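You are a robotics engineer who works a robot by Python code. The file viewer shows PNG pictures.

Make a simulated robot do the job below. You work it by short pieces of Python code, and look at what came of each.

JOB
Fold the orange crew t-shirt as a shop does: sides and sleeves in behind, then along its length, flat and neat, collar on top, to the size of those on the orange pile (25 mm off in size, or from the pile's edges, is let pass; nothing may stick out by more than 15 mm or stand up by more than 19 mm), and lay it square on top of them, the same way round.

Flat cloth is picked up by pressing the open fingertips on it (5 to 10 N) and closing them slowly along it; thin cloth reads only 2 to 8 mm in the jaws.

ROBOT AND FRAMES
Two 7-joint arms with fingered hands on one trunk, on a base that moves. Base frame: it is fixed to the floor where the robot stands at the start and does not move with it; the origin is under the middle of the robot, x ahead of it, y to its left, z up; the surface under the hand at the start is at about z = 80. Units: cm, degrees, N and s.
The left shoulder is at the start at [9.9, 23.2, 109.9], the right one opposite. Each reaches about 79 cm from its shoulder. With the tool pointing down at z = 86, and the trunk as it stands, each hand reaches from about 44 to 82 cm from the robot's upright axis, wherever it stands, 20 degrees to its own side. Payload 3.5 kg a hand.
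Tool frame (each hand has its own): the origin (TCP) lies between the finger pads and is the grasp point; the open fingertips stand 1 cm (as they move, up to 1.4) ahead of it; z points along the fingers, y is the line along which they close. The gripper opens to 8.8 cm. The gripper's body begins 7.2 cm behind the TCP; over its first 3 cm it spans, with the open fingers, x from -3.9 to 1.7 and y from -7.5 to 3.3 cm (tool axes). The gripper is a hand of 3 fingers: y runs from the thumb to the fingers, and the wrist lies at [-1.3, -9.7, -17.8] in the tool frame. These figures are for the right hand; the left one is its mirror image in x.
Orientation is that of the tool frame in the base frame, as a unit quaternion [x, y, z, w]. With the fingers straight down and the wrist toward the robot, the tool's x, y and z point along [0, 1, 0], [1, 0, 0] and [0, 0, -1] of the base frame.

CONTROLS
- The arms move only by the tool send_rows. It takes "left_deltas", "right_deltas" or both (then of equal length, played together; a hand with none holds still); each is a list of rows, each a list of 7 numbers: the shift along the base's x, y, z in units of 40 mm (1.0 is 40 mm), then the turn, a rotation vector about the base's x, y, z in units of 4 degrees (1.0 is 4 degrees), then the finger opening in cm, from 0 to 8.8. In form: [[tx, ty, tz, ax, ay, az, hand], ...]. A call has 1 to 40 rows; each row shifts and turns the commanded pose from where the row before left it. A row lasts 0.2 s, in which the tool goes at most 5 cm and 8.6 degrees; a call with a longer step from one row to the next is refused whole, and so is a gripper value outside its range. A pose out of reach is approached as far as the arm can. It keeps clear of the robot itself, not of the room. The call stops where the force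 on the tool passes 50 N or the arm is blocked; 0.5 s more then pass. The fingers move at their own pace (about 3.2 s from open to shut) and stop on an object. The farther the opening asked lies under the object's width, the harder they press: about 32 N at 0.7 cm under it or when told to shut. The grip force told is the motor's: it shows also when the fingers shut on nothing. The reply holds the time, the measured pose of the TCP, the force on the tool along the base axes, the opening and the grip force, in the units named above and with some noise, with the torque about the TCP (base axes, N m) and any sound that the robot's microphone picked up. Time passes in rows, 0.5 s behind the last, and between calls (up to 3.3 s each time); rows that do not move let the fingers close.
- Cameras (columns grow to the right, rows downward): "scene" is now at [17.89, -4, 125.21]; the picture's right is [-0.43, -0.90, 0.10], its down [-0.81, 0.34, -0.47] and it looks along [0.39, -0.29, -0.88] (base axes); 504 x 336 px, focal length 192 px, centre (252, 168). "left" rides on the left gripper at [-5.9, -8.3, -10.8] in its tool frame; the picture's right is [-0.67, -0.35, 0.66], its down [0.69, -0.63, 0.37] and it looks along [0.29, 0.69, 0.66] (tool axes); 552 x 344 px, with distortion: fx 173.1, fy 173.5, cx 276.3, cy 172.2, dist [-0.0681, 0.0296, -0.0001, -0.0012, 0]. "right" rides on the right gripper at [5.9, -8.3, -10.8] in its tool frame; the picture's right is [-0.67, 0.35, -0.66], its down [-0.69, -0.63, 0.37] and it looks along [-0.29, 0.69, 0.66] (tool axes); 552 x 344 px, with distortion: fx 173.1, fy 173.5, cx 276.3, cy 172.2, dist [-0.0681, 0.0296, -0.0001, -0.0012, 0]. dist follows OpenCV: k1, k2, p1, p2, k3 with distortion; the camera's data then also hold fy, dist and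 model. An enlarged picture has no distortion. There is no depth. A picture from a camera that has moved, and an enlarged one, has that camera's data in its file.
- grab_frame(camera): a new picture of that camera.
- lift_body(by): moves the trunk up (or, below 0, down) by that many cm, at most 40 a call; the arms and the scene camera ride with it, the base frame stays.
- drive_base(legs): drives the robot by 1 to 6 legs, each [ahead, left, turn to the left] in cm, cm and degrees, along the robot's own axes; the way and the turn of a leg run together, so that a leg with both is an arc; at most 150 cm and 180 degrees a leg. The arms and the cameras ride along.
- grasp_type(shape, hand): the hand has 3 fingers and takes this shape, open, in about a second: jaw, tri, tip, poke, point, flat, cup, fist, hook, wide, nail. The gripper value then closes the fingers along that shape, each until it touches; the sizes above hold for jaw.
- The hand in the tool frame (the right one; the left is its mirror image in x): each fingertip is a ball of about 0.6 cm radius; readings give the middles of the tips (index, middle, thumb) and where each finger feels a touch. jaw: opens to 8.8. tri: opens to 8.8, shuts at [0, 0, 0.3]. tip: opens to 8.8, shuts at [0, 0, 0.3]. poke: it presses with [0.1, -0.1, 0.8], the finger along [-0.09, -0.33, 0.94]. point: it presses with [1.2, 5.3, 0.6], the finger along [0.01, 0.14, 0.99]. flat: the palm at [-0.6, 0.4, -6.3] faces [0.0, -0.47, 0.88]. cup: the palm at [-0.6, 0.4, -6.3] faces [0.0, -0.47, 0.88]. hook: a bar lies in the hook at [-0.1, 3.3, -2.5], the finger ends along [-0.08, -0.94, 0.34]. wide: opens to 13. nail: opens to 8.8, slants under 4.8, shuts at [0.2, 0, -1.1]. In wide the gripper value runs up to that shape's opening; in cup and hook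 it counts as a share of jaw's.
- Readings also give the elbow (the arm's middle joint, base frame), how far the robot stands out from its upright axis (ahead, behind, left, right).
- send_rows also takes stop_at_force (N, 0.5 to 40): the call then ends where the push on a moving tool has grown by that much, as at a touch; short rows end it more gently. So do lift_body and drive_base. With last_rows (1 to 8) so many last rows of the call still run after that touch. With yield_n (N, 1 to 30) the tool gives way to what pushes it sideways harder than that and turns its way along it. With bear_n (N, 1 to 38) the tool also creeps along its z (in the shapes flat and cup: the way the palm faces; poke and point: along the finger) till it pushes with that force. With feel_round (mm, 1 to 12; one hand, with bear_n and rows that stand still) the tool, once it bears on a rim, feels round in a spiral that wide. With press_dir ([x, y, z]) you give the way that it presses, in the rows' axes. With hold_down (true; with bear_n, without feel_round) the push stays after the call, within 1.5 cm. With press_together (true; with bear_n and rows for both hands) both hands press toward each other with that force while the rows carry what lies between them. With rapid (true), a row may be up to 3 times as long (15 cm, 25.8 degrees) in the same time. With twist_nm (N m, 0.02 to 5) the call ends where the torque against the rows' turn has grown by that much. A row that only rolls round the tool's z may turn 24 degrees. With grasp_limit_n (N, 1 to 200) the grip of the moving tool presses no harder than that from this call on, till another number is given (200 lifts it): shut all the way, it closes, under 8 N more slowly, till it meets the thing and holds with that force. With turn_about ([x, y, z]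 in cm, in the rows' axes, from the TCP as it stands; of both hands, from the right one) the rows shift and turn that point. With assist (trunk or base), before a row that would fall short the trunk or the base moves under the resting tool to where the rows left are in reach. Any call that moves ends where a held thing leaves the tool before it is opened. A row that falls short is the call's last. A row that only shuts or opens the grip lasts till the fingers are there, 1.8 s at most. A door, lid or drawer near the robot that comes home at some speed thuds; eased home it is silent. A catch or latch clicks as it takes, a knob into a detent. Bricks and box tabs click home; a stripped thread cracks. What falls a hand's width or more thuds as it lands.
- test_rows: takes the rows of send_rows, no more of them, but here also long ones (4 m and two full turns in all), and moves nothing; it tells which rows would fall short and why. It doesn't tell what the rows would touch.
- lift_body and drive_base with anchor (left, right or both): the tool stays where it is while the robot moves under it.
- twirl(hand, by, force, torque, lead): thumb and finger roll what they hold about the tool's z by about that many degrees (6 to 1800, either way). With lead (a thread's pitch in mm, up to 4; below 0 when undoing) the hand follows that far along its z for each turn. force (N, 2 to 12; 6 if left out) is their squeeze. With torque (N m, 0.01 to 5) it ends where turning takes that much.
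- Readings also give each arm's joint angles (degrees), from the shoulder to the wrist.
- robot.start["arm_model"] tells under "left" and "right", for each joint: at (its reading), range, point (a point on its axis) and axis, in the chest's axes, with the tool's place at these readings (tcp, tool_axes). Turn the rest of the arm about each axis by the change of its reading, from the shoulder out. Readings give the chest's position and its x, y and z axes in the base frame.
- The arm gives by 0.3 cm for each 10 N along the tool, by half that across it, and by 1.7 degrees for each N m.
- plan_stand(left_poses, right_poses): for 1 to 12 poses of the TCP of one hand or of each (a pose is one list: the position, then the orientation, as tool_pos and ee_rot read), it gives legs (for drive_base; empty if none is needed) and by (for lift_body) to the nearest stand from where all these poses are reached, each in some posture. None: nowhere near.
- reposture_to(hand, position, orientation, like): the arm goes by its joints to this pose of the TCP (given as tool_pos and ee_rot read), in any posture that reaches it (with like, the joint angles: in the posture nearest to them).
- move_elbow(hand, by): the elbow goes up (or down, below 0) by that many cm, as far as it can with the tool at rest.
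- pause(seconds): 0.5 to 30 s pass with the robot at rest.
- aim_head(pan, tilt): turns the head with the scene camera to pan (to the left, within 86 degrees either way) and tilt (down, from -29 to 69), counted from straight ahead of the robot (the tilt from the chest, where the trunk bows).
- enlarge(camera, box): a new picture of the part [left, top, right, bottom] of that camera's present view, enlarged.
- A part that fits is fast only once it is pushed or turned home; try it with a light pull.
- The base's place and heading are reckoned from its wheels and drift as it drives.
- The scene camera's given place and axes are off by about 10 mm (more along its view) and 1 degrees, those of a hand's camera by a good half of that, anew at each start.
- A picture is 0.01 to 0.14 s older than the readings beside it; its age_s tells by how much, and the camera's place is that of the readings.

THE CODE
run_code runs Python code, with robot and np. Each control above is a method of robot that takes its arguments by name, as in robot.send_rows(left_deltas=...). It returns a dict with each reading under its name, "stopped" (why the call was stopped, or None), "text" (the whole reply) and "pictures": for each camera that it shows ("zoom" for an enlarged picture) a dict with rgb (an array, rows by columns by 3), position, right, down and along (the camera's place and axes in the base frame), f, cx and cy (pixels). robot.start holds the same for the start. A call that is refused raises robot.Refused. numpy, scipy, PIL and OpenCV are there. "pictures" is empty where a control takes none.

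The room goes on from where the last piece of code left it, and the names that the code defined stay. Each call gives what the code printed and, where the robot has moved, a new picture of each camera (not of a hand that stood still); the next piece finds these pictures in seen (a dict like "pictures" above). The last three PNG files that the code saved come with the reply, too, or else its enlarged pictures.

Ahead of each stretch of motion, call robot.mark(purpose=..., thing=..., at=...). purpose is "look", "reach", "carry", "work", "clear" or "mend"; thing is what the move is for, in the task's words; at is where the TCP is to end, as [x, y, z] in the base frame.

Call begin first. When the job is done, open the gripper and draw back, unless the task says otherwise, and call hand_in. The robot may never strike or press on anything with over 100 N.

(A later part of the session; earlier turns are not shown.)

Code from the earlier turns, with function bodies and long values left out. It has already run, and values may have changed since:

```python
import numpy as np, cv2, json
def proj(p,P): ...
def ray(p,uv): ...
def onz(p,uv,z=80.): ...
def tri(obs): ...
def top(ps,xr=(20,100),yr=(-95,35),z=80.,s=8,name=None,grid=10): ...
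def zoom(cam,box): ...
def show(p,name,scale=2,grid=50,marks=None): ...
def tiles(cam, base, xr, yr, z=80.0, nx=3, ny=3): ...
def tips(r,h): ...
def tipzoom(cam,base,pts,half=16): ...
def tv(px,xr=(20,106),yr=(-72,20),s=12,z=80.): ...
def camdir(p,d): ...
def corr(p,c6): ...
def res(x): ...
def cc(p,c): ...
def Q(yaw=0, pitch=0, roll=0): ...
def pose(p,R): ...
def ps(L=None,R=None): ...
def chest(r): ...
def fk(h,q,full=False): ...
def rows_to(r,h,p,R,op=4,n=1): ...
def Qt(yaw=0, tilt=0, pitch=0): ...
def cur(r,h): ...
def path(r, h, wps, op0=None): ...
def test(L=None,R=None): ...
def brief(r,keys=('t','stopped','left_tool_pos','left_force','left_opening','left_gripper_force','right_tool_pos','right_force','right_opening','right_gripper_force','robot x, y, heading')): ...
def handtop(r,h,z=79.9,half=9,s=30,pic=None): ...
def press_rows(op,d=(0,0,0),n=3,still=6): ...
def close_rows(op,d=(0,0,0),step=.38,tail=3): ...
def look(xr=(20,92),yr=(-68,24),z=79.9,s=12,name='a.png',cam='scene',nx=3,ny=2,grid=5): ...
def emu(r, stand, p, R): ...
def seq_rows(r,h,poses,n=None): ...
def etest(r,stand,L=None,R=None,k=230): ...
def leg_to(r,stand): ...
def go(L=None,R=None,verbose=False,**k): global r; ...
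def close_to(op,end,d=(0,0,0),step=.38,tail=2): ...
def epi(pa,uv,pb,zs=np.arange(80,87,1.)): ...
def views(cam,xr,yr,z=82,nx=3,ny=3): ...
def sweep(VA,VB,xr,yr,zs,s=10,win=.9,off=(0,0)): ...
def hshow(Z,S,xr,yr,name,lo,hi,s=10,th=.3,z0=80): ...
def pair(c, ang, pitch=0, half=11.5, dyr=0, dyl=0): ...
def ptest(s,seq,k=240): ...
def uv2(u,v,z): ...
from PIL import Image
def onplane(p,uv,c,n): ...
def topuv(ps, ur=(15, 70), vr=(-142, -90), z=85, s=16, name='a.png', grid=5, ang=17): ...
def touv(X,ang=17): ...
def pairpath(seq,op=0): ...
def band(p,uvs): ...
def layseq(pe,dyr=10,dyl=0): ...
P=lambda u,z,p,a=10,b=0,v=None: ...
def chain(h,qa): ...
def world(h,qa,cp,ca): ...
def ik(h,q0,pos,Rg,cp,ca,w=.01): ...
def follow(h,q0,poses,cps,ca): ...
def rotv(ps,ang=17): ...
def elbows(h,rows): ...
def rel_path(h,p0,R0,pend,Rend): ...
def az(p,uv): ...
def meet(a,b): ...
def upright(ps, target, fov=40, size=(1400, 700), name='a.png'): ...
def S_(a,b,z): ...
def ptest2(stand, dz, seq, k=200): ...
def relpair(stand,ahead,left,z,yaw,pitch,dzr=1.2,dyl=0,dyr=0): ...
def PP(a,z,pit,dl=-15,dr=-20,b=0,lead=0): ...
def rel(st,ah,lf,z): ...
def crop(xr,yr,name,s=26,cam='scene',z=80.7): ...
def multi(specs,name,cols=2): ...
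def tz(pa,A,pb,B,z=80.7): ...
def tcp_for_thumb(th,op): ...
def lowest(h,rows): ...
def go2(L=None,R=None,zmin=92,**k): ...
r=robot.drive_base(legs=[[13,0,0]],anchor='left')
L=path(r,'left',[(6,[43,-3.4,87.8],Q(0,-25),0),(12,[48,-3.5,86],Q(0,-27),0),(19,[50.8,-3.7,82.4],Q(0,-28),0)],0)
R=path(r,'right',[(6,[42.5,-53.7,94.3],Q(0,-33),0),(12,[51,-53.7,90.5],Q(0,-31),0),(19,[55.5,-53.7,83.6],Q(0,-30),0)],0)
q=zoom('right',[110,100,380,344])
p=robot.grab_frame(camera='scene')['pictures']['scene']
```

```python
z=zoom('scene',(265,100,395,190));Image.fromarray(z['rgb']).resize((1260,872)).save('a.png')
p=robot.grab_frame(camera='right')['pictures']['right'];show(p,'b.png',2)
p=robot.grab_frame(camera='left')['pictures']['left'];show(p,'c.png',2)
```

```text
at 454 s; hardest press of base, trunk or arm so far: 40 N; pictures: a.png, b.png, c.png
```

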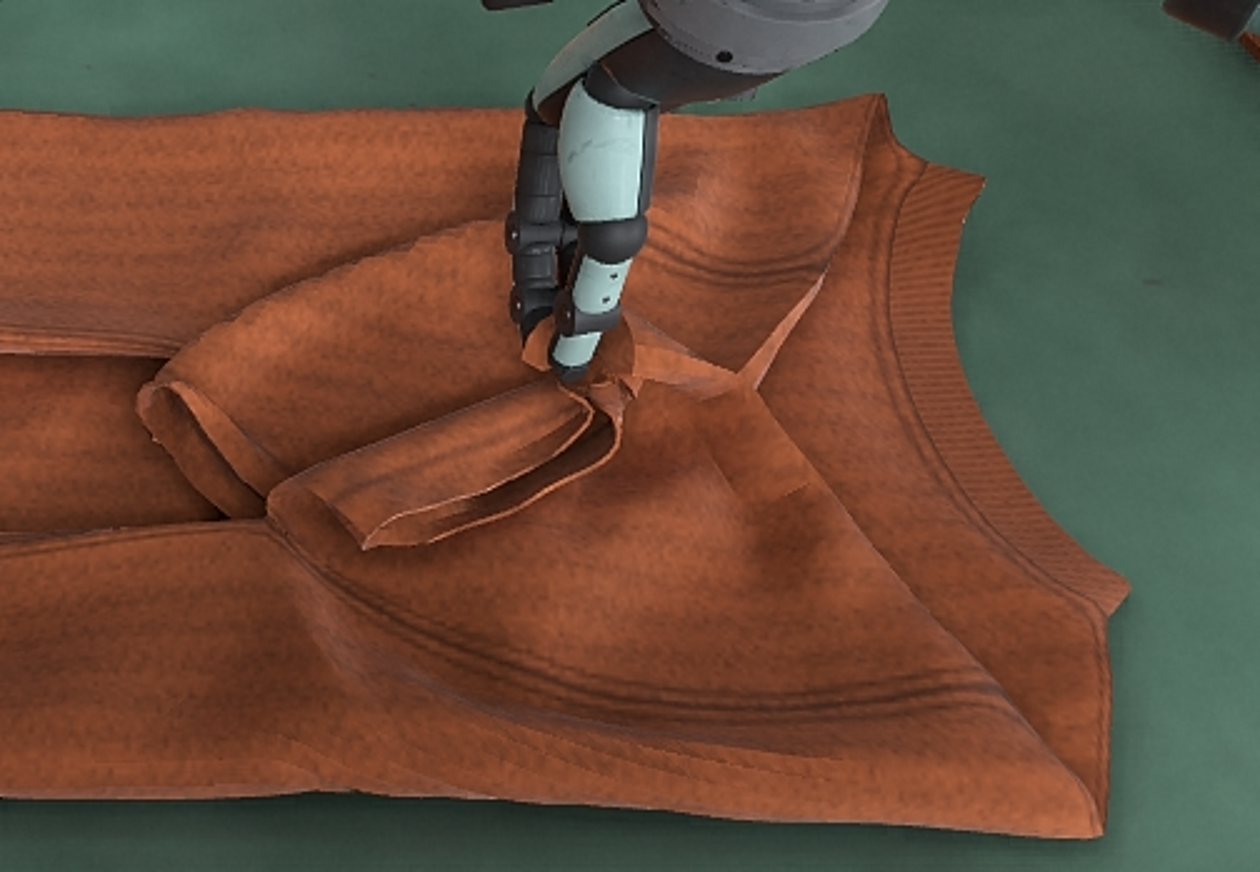

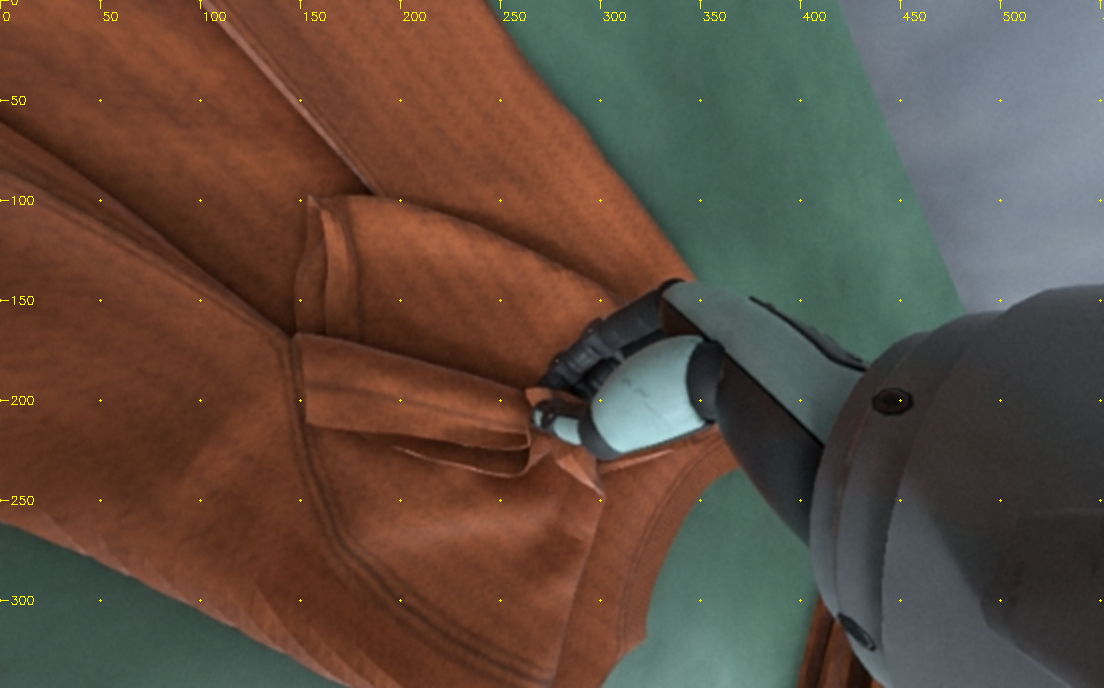

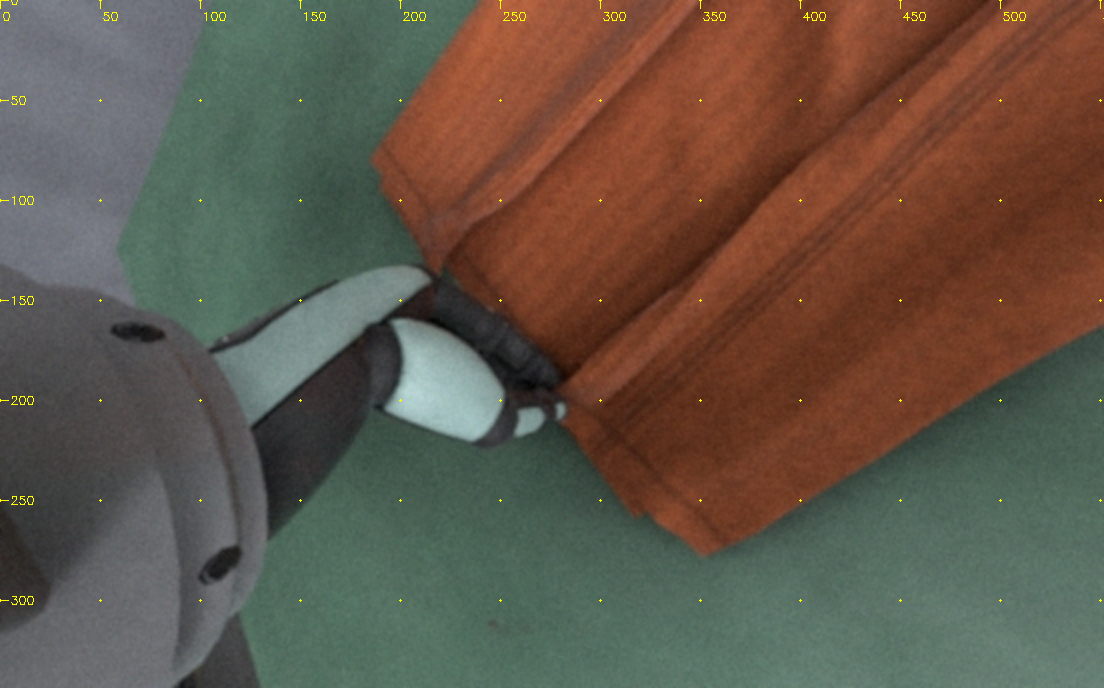

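```python
pl,Rl=cur(r,'left');pr,Rr=cur(r,'right')
robot.mark(purpose='clear',thing='orange t-shirt',at=[59,-53.5,90])
L=path(r,'left',[(5,pl+[0.8,0,0],Rl,3.0),(7,pl+[1.0,0,0],Rl,3.0),(10,pl+[2.2,2.5,1.2],Rl,3.0),(15,pl+[2.5,4,8],Q(0,-20),3.0)],0.5)
R=path(r,'right',[(5,pr+[1.2,0,0],Rr,3.0),(7,pr+[1.5,0,0],Rr,3.0),(11,pr+[4.5,0,2.5],Rr,3.0),(15,pr+[3,0,7],Q(0,-20),3.0)],0.7)
go2(L,R)
V=look(xr=(30,85),yr=(-80,8),z=80.5,s=16,name='a.png')
z=zoom('scene',(265,100,395,190));Image.fromarray(z['rgb']).resize((1260,872)).save('b.png')
```

```text
t: 457.9 | stopped: None | left_tool_pos: [53.3, 0.37, 90.37] | left_force: [-0.4, 0.5, -1.6] | left_opening: 2.98 | left_gripper_force: 0.0 | right_tool_pos: [58.53, -53.68, 90.62] | right_force: [-0.1, 0.0, -2.2] | right_opening: 3.09 | right_gripper_force: 0.1 | robot x, y, heading: [-1.1, -34.46, 0.1]
elbows [24.3, 14.8, 110.4] [34.0, -74.3, 108.3]
at 458 s; hardest press of base, trunk or arm so far: 40 N; pictures: scene, right, left, a.png, b.png
```

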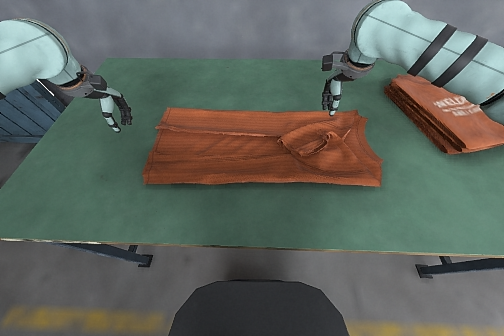

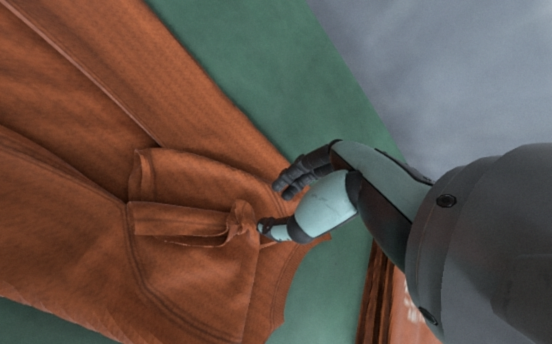

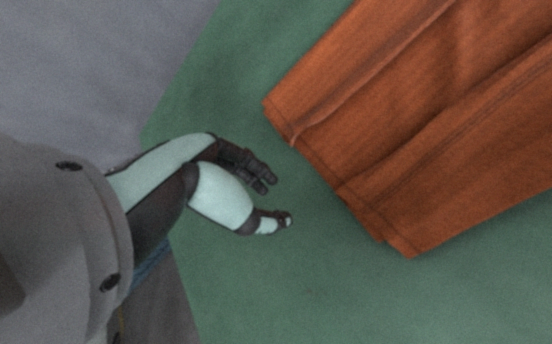

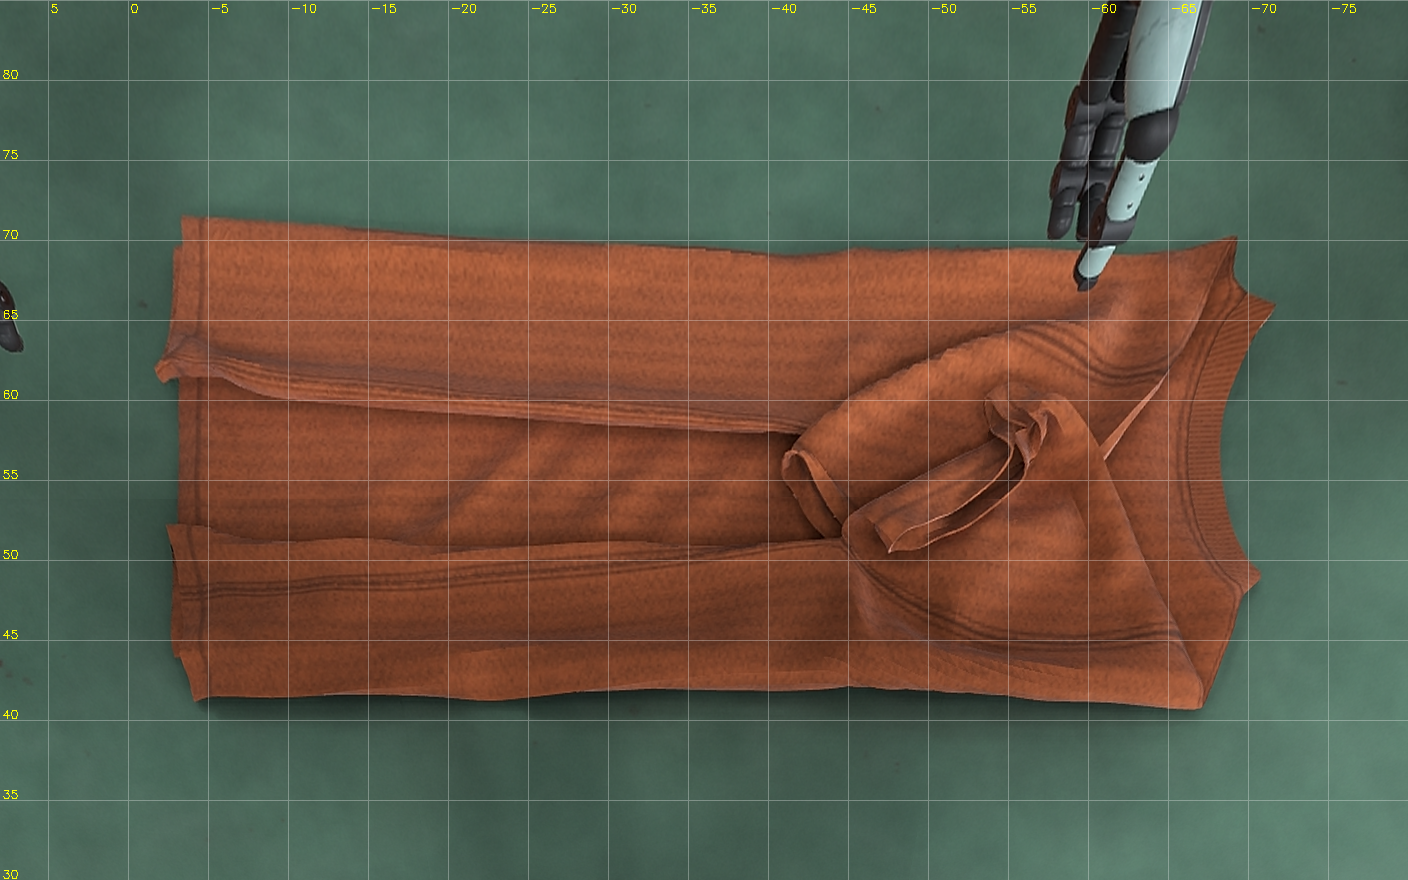

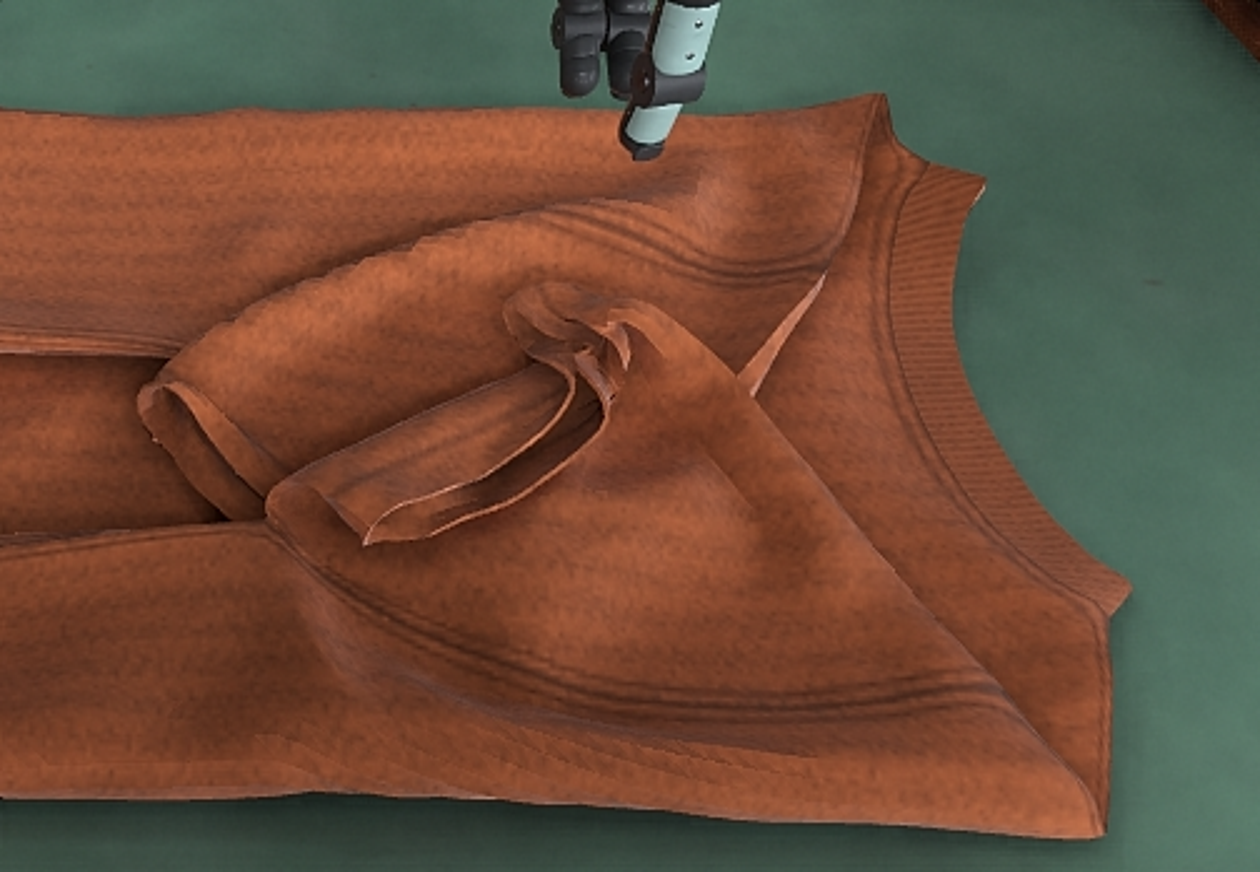

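```python
xr=(38,73);yr=(-73,-36)
VA=views('scene',xr,yr,z=82);VB=views('right',xr,yr,z=82)
Z,S=sweep(VA,VB,xr,yr,np.arange(79,86.1,.2),s=10)
hshow(Z,S,xr,yr,'a.png',79.5,85)
top(VB,xr=xr,yr=yr,z=82,s=22,name='b.png',grid=5)
top(VA,xr=xr,yr=yr,z=82,s=22,name='c.png',grid=5)
```

```text
at 458 s; hardest press of base, trunk or arm so far: 40 N; pictures: a.png, b.png, c.png
```

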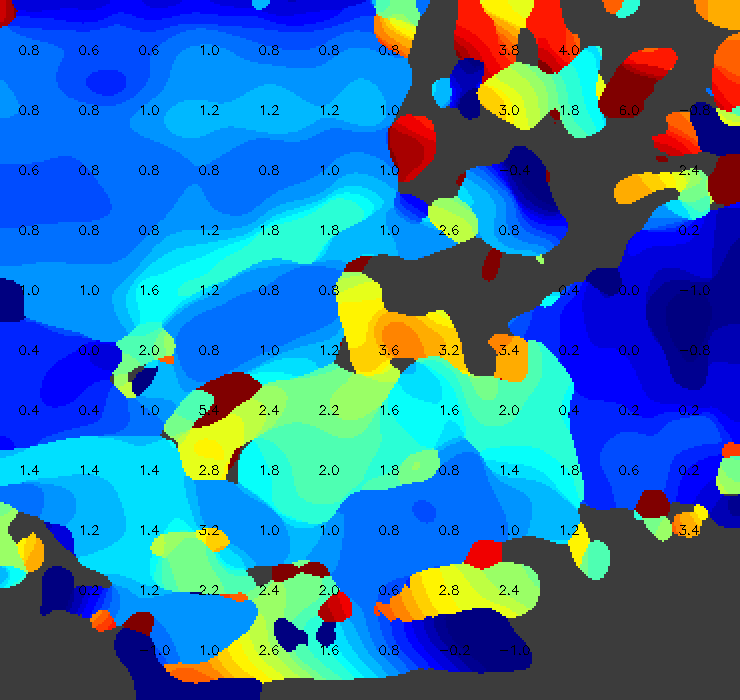

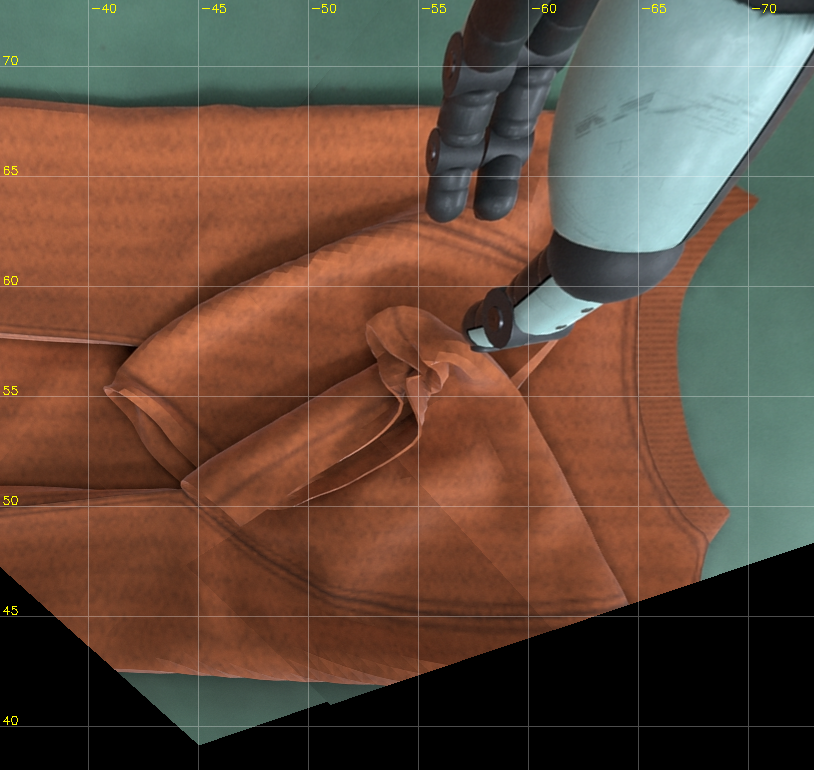

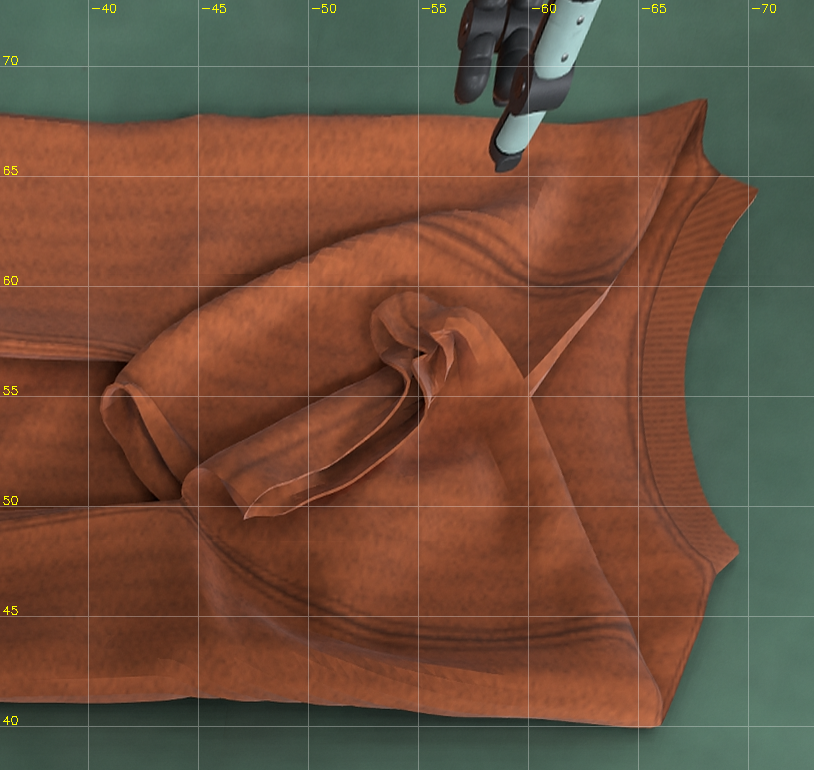

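```python
d=np.array([np.cos(np.radians(28)),np.sin(np.radians(28)),0]);c=np.array([55.3,-51.3,0])
Rs_=Q(-62,0)
P=lambda s,z:c+s*d+[0,0,z]
robot.mark(purpose='work',thing='near sleeve of the orange t-shirt',at=list(P(7,86)))
R=path(r,'right',[(9,P(-8.5,86),Rs_,7.2),(13,P(-7,82.4),Rs_,7.2),(17,P(-2,82.2),Rs_,7.2),(23,P(4.8,82.2),Rs_,7.2),(26,P(7,85),Rs_,7.2),(30,P(7,92),Q(-45,0),7.2)],3.0)
test(R=R);elbows('right',R)
```

```text
every row is in reach
right fingertips at the last pose, as now bent (base frame): [[63.3, -49.2, 91.7], [62.3, -50.2, 91.7], [59.9, -46.5, 91.8]]
right lowest elbow [ 34.  -74.3 108.5] lowest wrist [ 47.9 -44.3 100. ]
at 458 s; hardest press of base, trunk or arm so far: 40 N; pictures: scene
```

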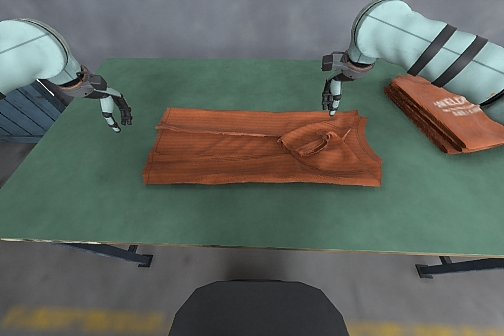

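```python
go2(R=R)
V=look(xr=(30,85),yr=(-80,8),z=80.5,s=16,name='a.png')
z=zoom('scene',(265,100,395,190));Image.fromarray(z['rgb']).resize((1260,872)).save('b.png')
```

```text
t: 465.0 | stopped: None | left_tool_pos: [53.26, 0.4, 90.37] | left_force: [-0.5, 1.2, -2.0] | left_opening: 2.98 | left_gripper_force: 0.1 | right_tool_pos: [61.42, -48.08, 91.94] | right_force: [-0.5, 0.0, -1.6] | right_opening: 7.04 | right_gripper_force: 0.0 | robot x, y, heading: [-1.1, -34.46, 0.1]
elbows [24.3, 14.8, 110.4] [35.4, -60.2, 123.6]
at 465 s; hardest press of base, trunk or arm so far: 40 N; pictures: scene, right, a.png, b.png
```

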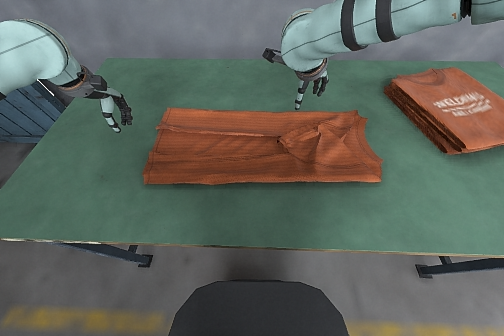

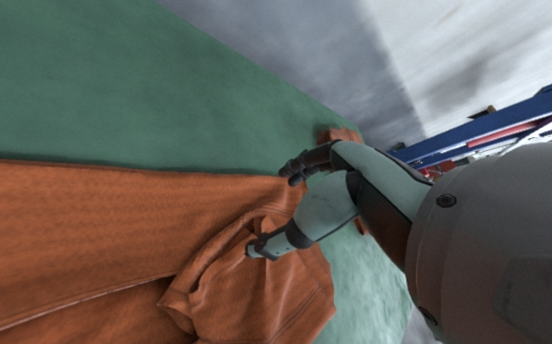

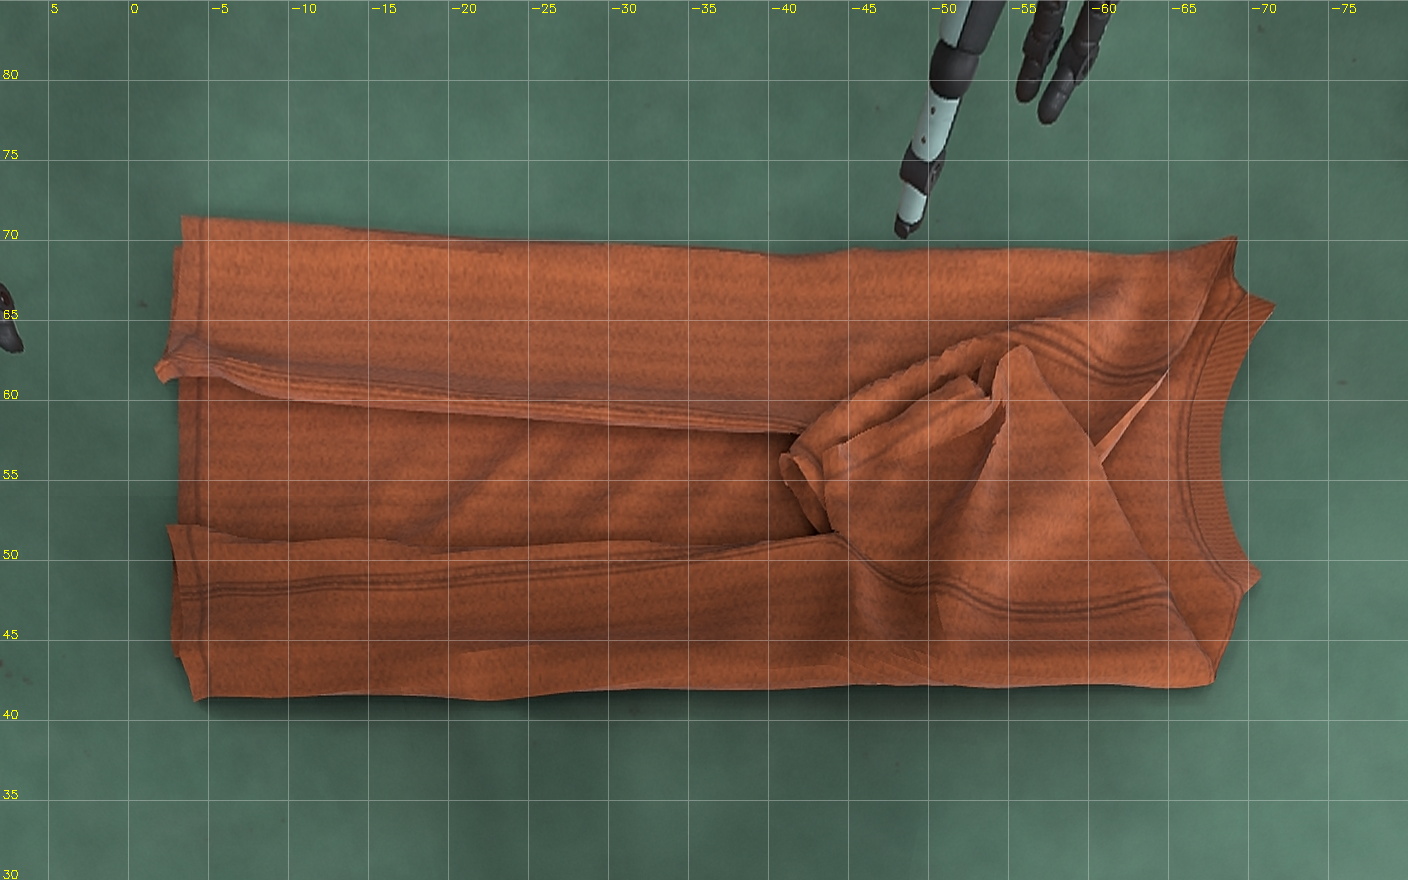

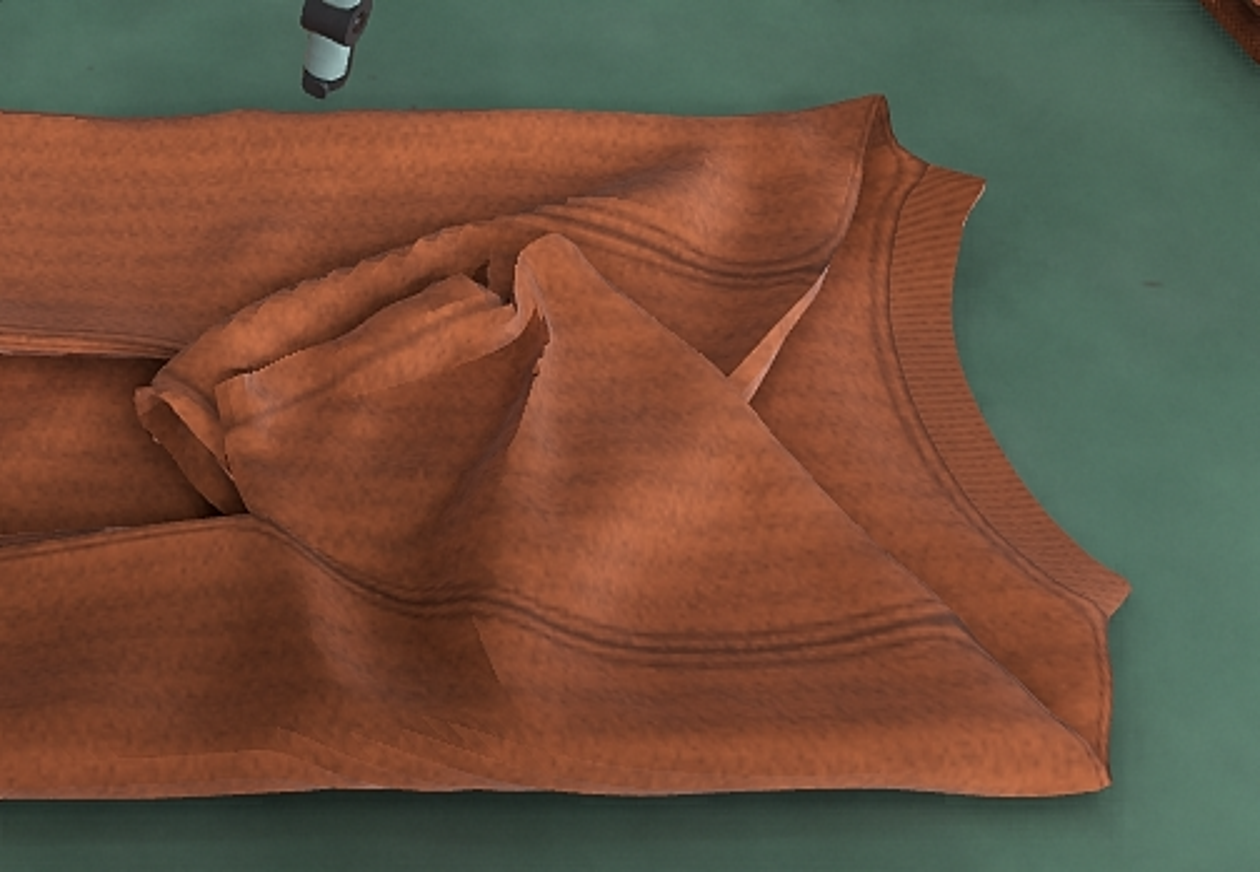

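```python
xr=(38,73);yr=(-73,-36)
VA=views('scene',xr,yr,z=82);VB=views('right',xr,yr,z=82);VL=views('left',xr,yr,z=82)
Z,S=sweep(VA,VB,xr,yr,np.arange(79,86.1,.2),s=10)
hshow(Z,S,xr,yr,'a.png',79.5,85)
top(VB,xr=xr,yr=yr,z=82,s=22,name='b.png',grid=5)
u=upright(VL,[56,-55,81],fov=45,name='c.png')
```

```text
at 465 s; hardest press of base, trunk or arm so far: 40 N; pictures: a.png, b.png, c.png
```

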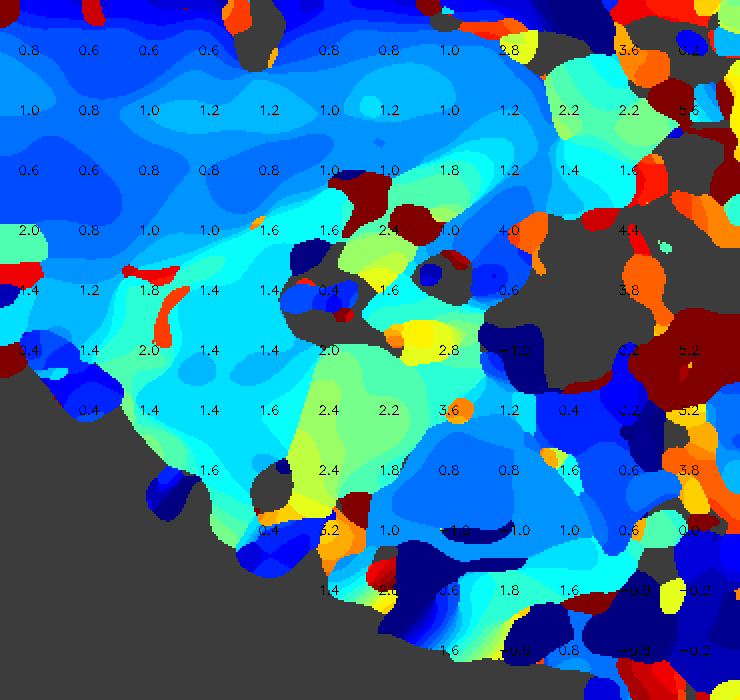

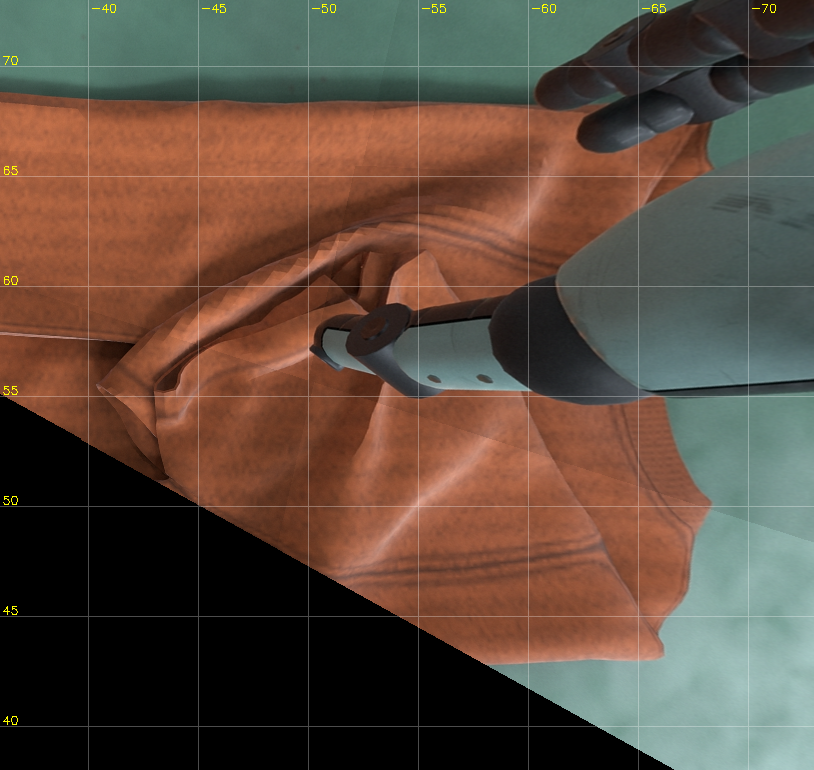

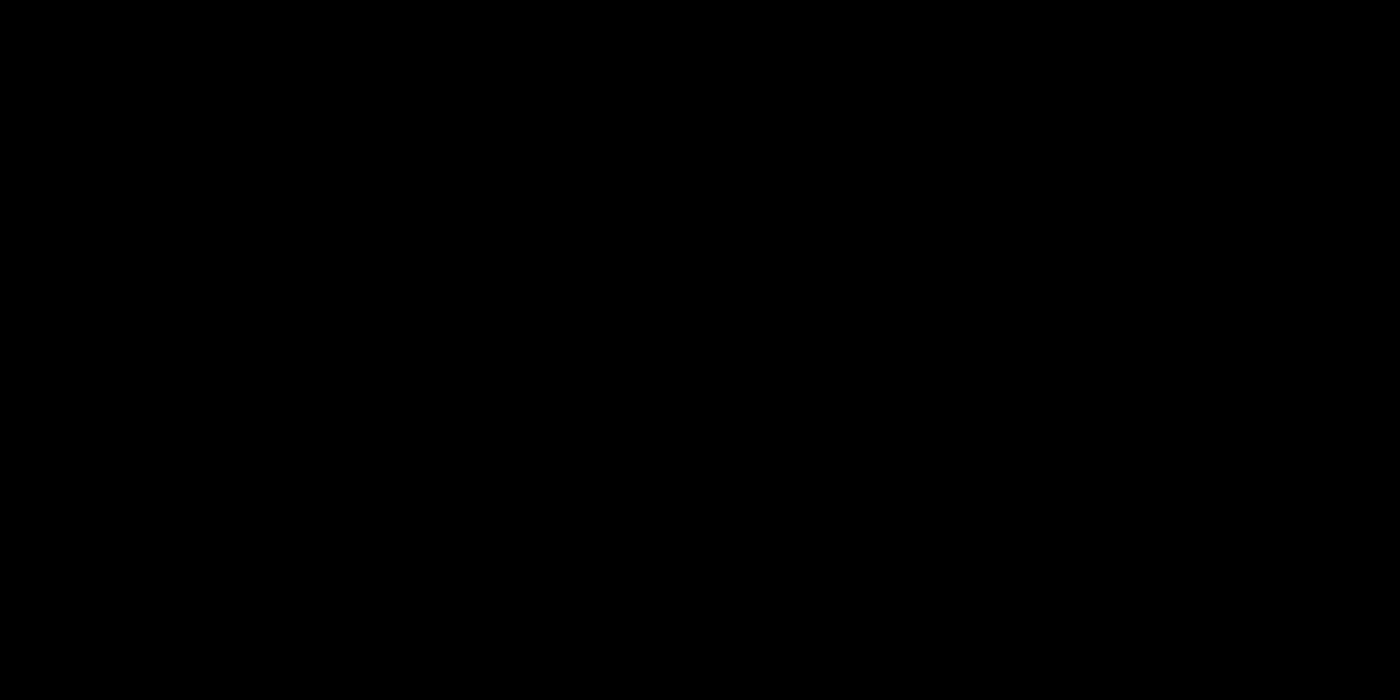

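```python
Rp=Q(-62,-12)
def tcpfor(tip,Rg,op): return np.array(tip,float)-Rg.apply([-0.2,op/2+.6,0.5])
op=5.0
wps=[(7,tcpfor([55.0,-48.6,84.8],Rp,op),Rp,op),(10,tcpfor([56,-51,82.2],Rp,op),Rp,op),(16,tcpfor([59.3,-58.0,81.9],Rp,op),Rp,op),(19,tcpfor([60,-59.5,85],Rp,op),Rp,op),(27,[57,-50,94],Q(-10,0),op)]
print([np.round(w[1],1) for w in wps])
robot.mark(purpose='work',thing='near sleeve of the orange t-shirt',at=list(wps[2][1]))
R=path(r,'right',wps,7.2)
go2(R=R)
V=look(xr=(30,85),yr=(-80,8),z=80.5,s=16,name='a.png')
z=zoom('scene',(265,100,395,190));Image.fromarray(z['rgb']).resize((1260,872)).save('b.png')
xr=(38,73);yr=(-73,-36)
VA=views('scene',xr,yr,z=82);VB=views('right',xr,yr,z=82)
Z,S=sweep(VA,VB,xr,yr,np.arange(79,86.1,.2),s=10)
hshow(Z,S,xr,yr,'c.png',79.5,85)
```

```text
[array([ 53.8, -45.9,  85.9]), array([ 54.8, -48.3,  83.3]), array([ 58.1, -55.3,  83. ]), array([ 58.8, -56.8,  86.1]), array([ 57, -50,  94])]
t: 470.8 | stopped: None | left_tool_pos: [53.25, 0.35, 90.39] | left_force: [-0.9, 1.0, -1.9] | left_opening: 2.98 | left_gripper_force: 0.2 | right_tool_pos: [57.03, -50.0, 94.06] | right_force: [-0.3, -2.5, -1.0] | right_opening: 4.99 | right_gripper_force: 0.0 | robot x, y, heading: [-1.1, -34.46, 0.1]
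elbows [24.3, 14.8, 110.3] [31.5, -70.6, 124.8]
at 471 s; hardest press of base, trunk or arm so far: 40 N; pictures: scene, right, a.png, b.png, c.png
```

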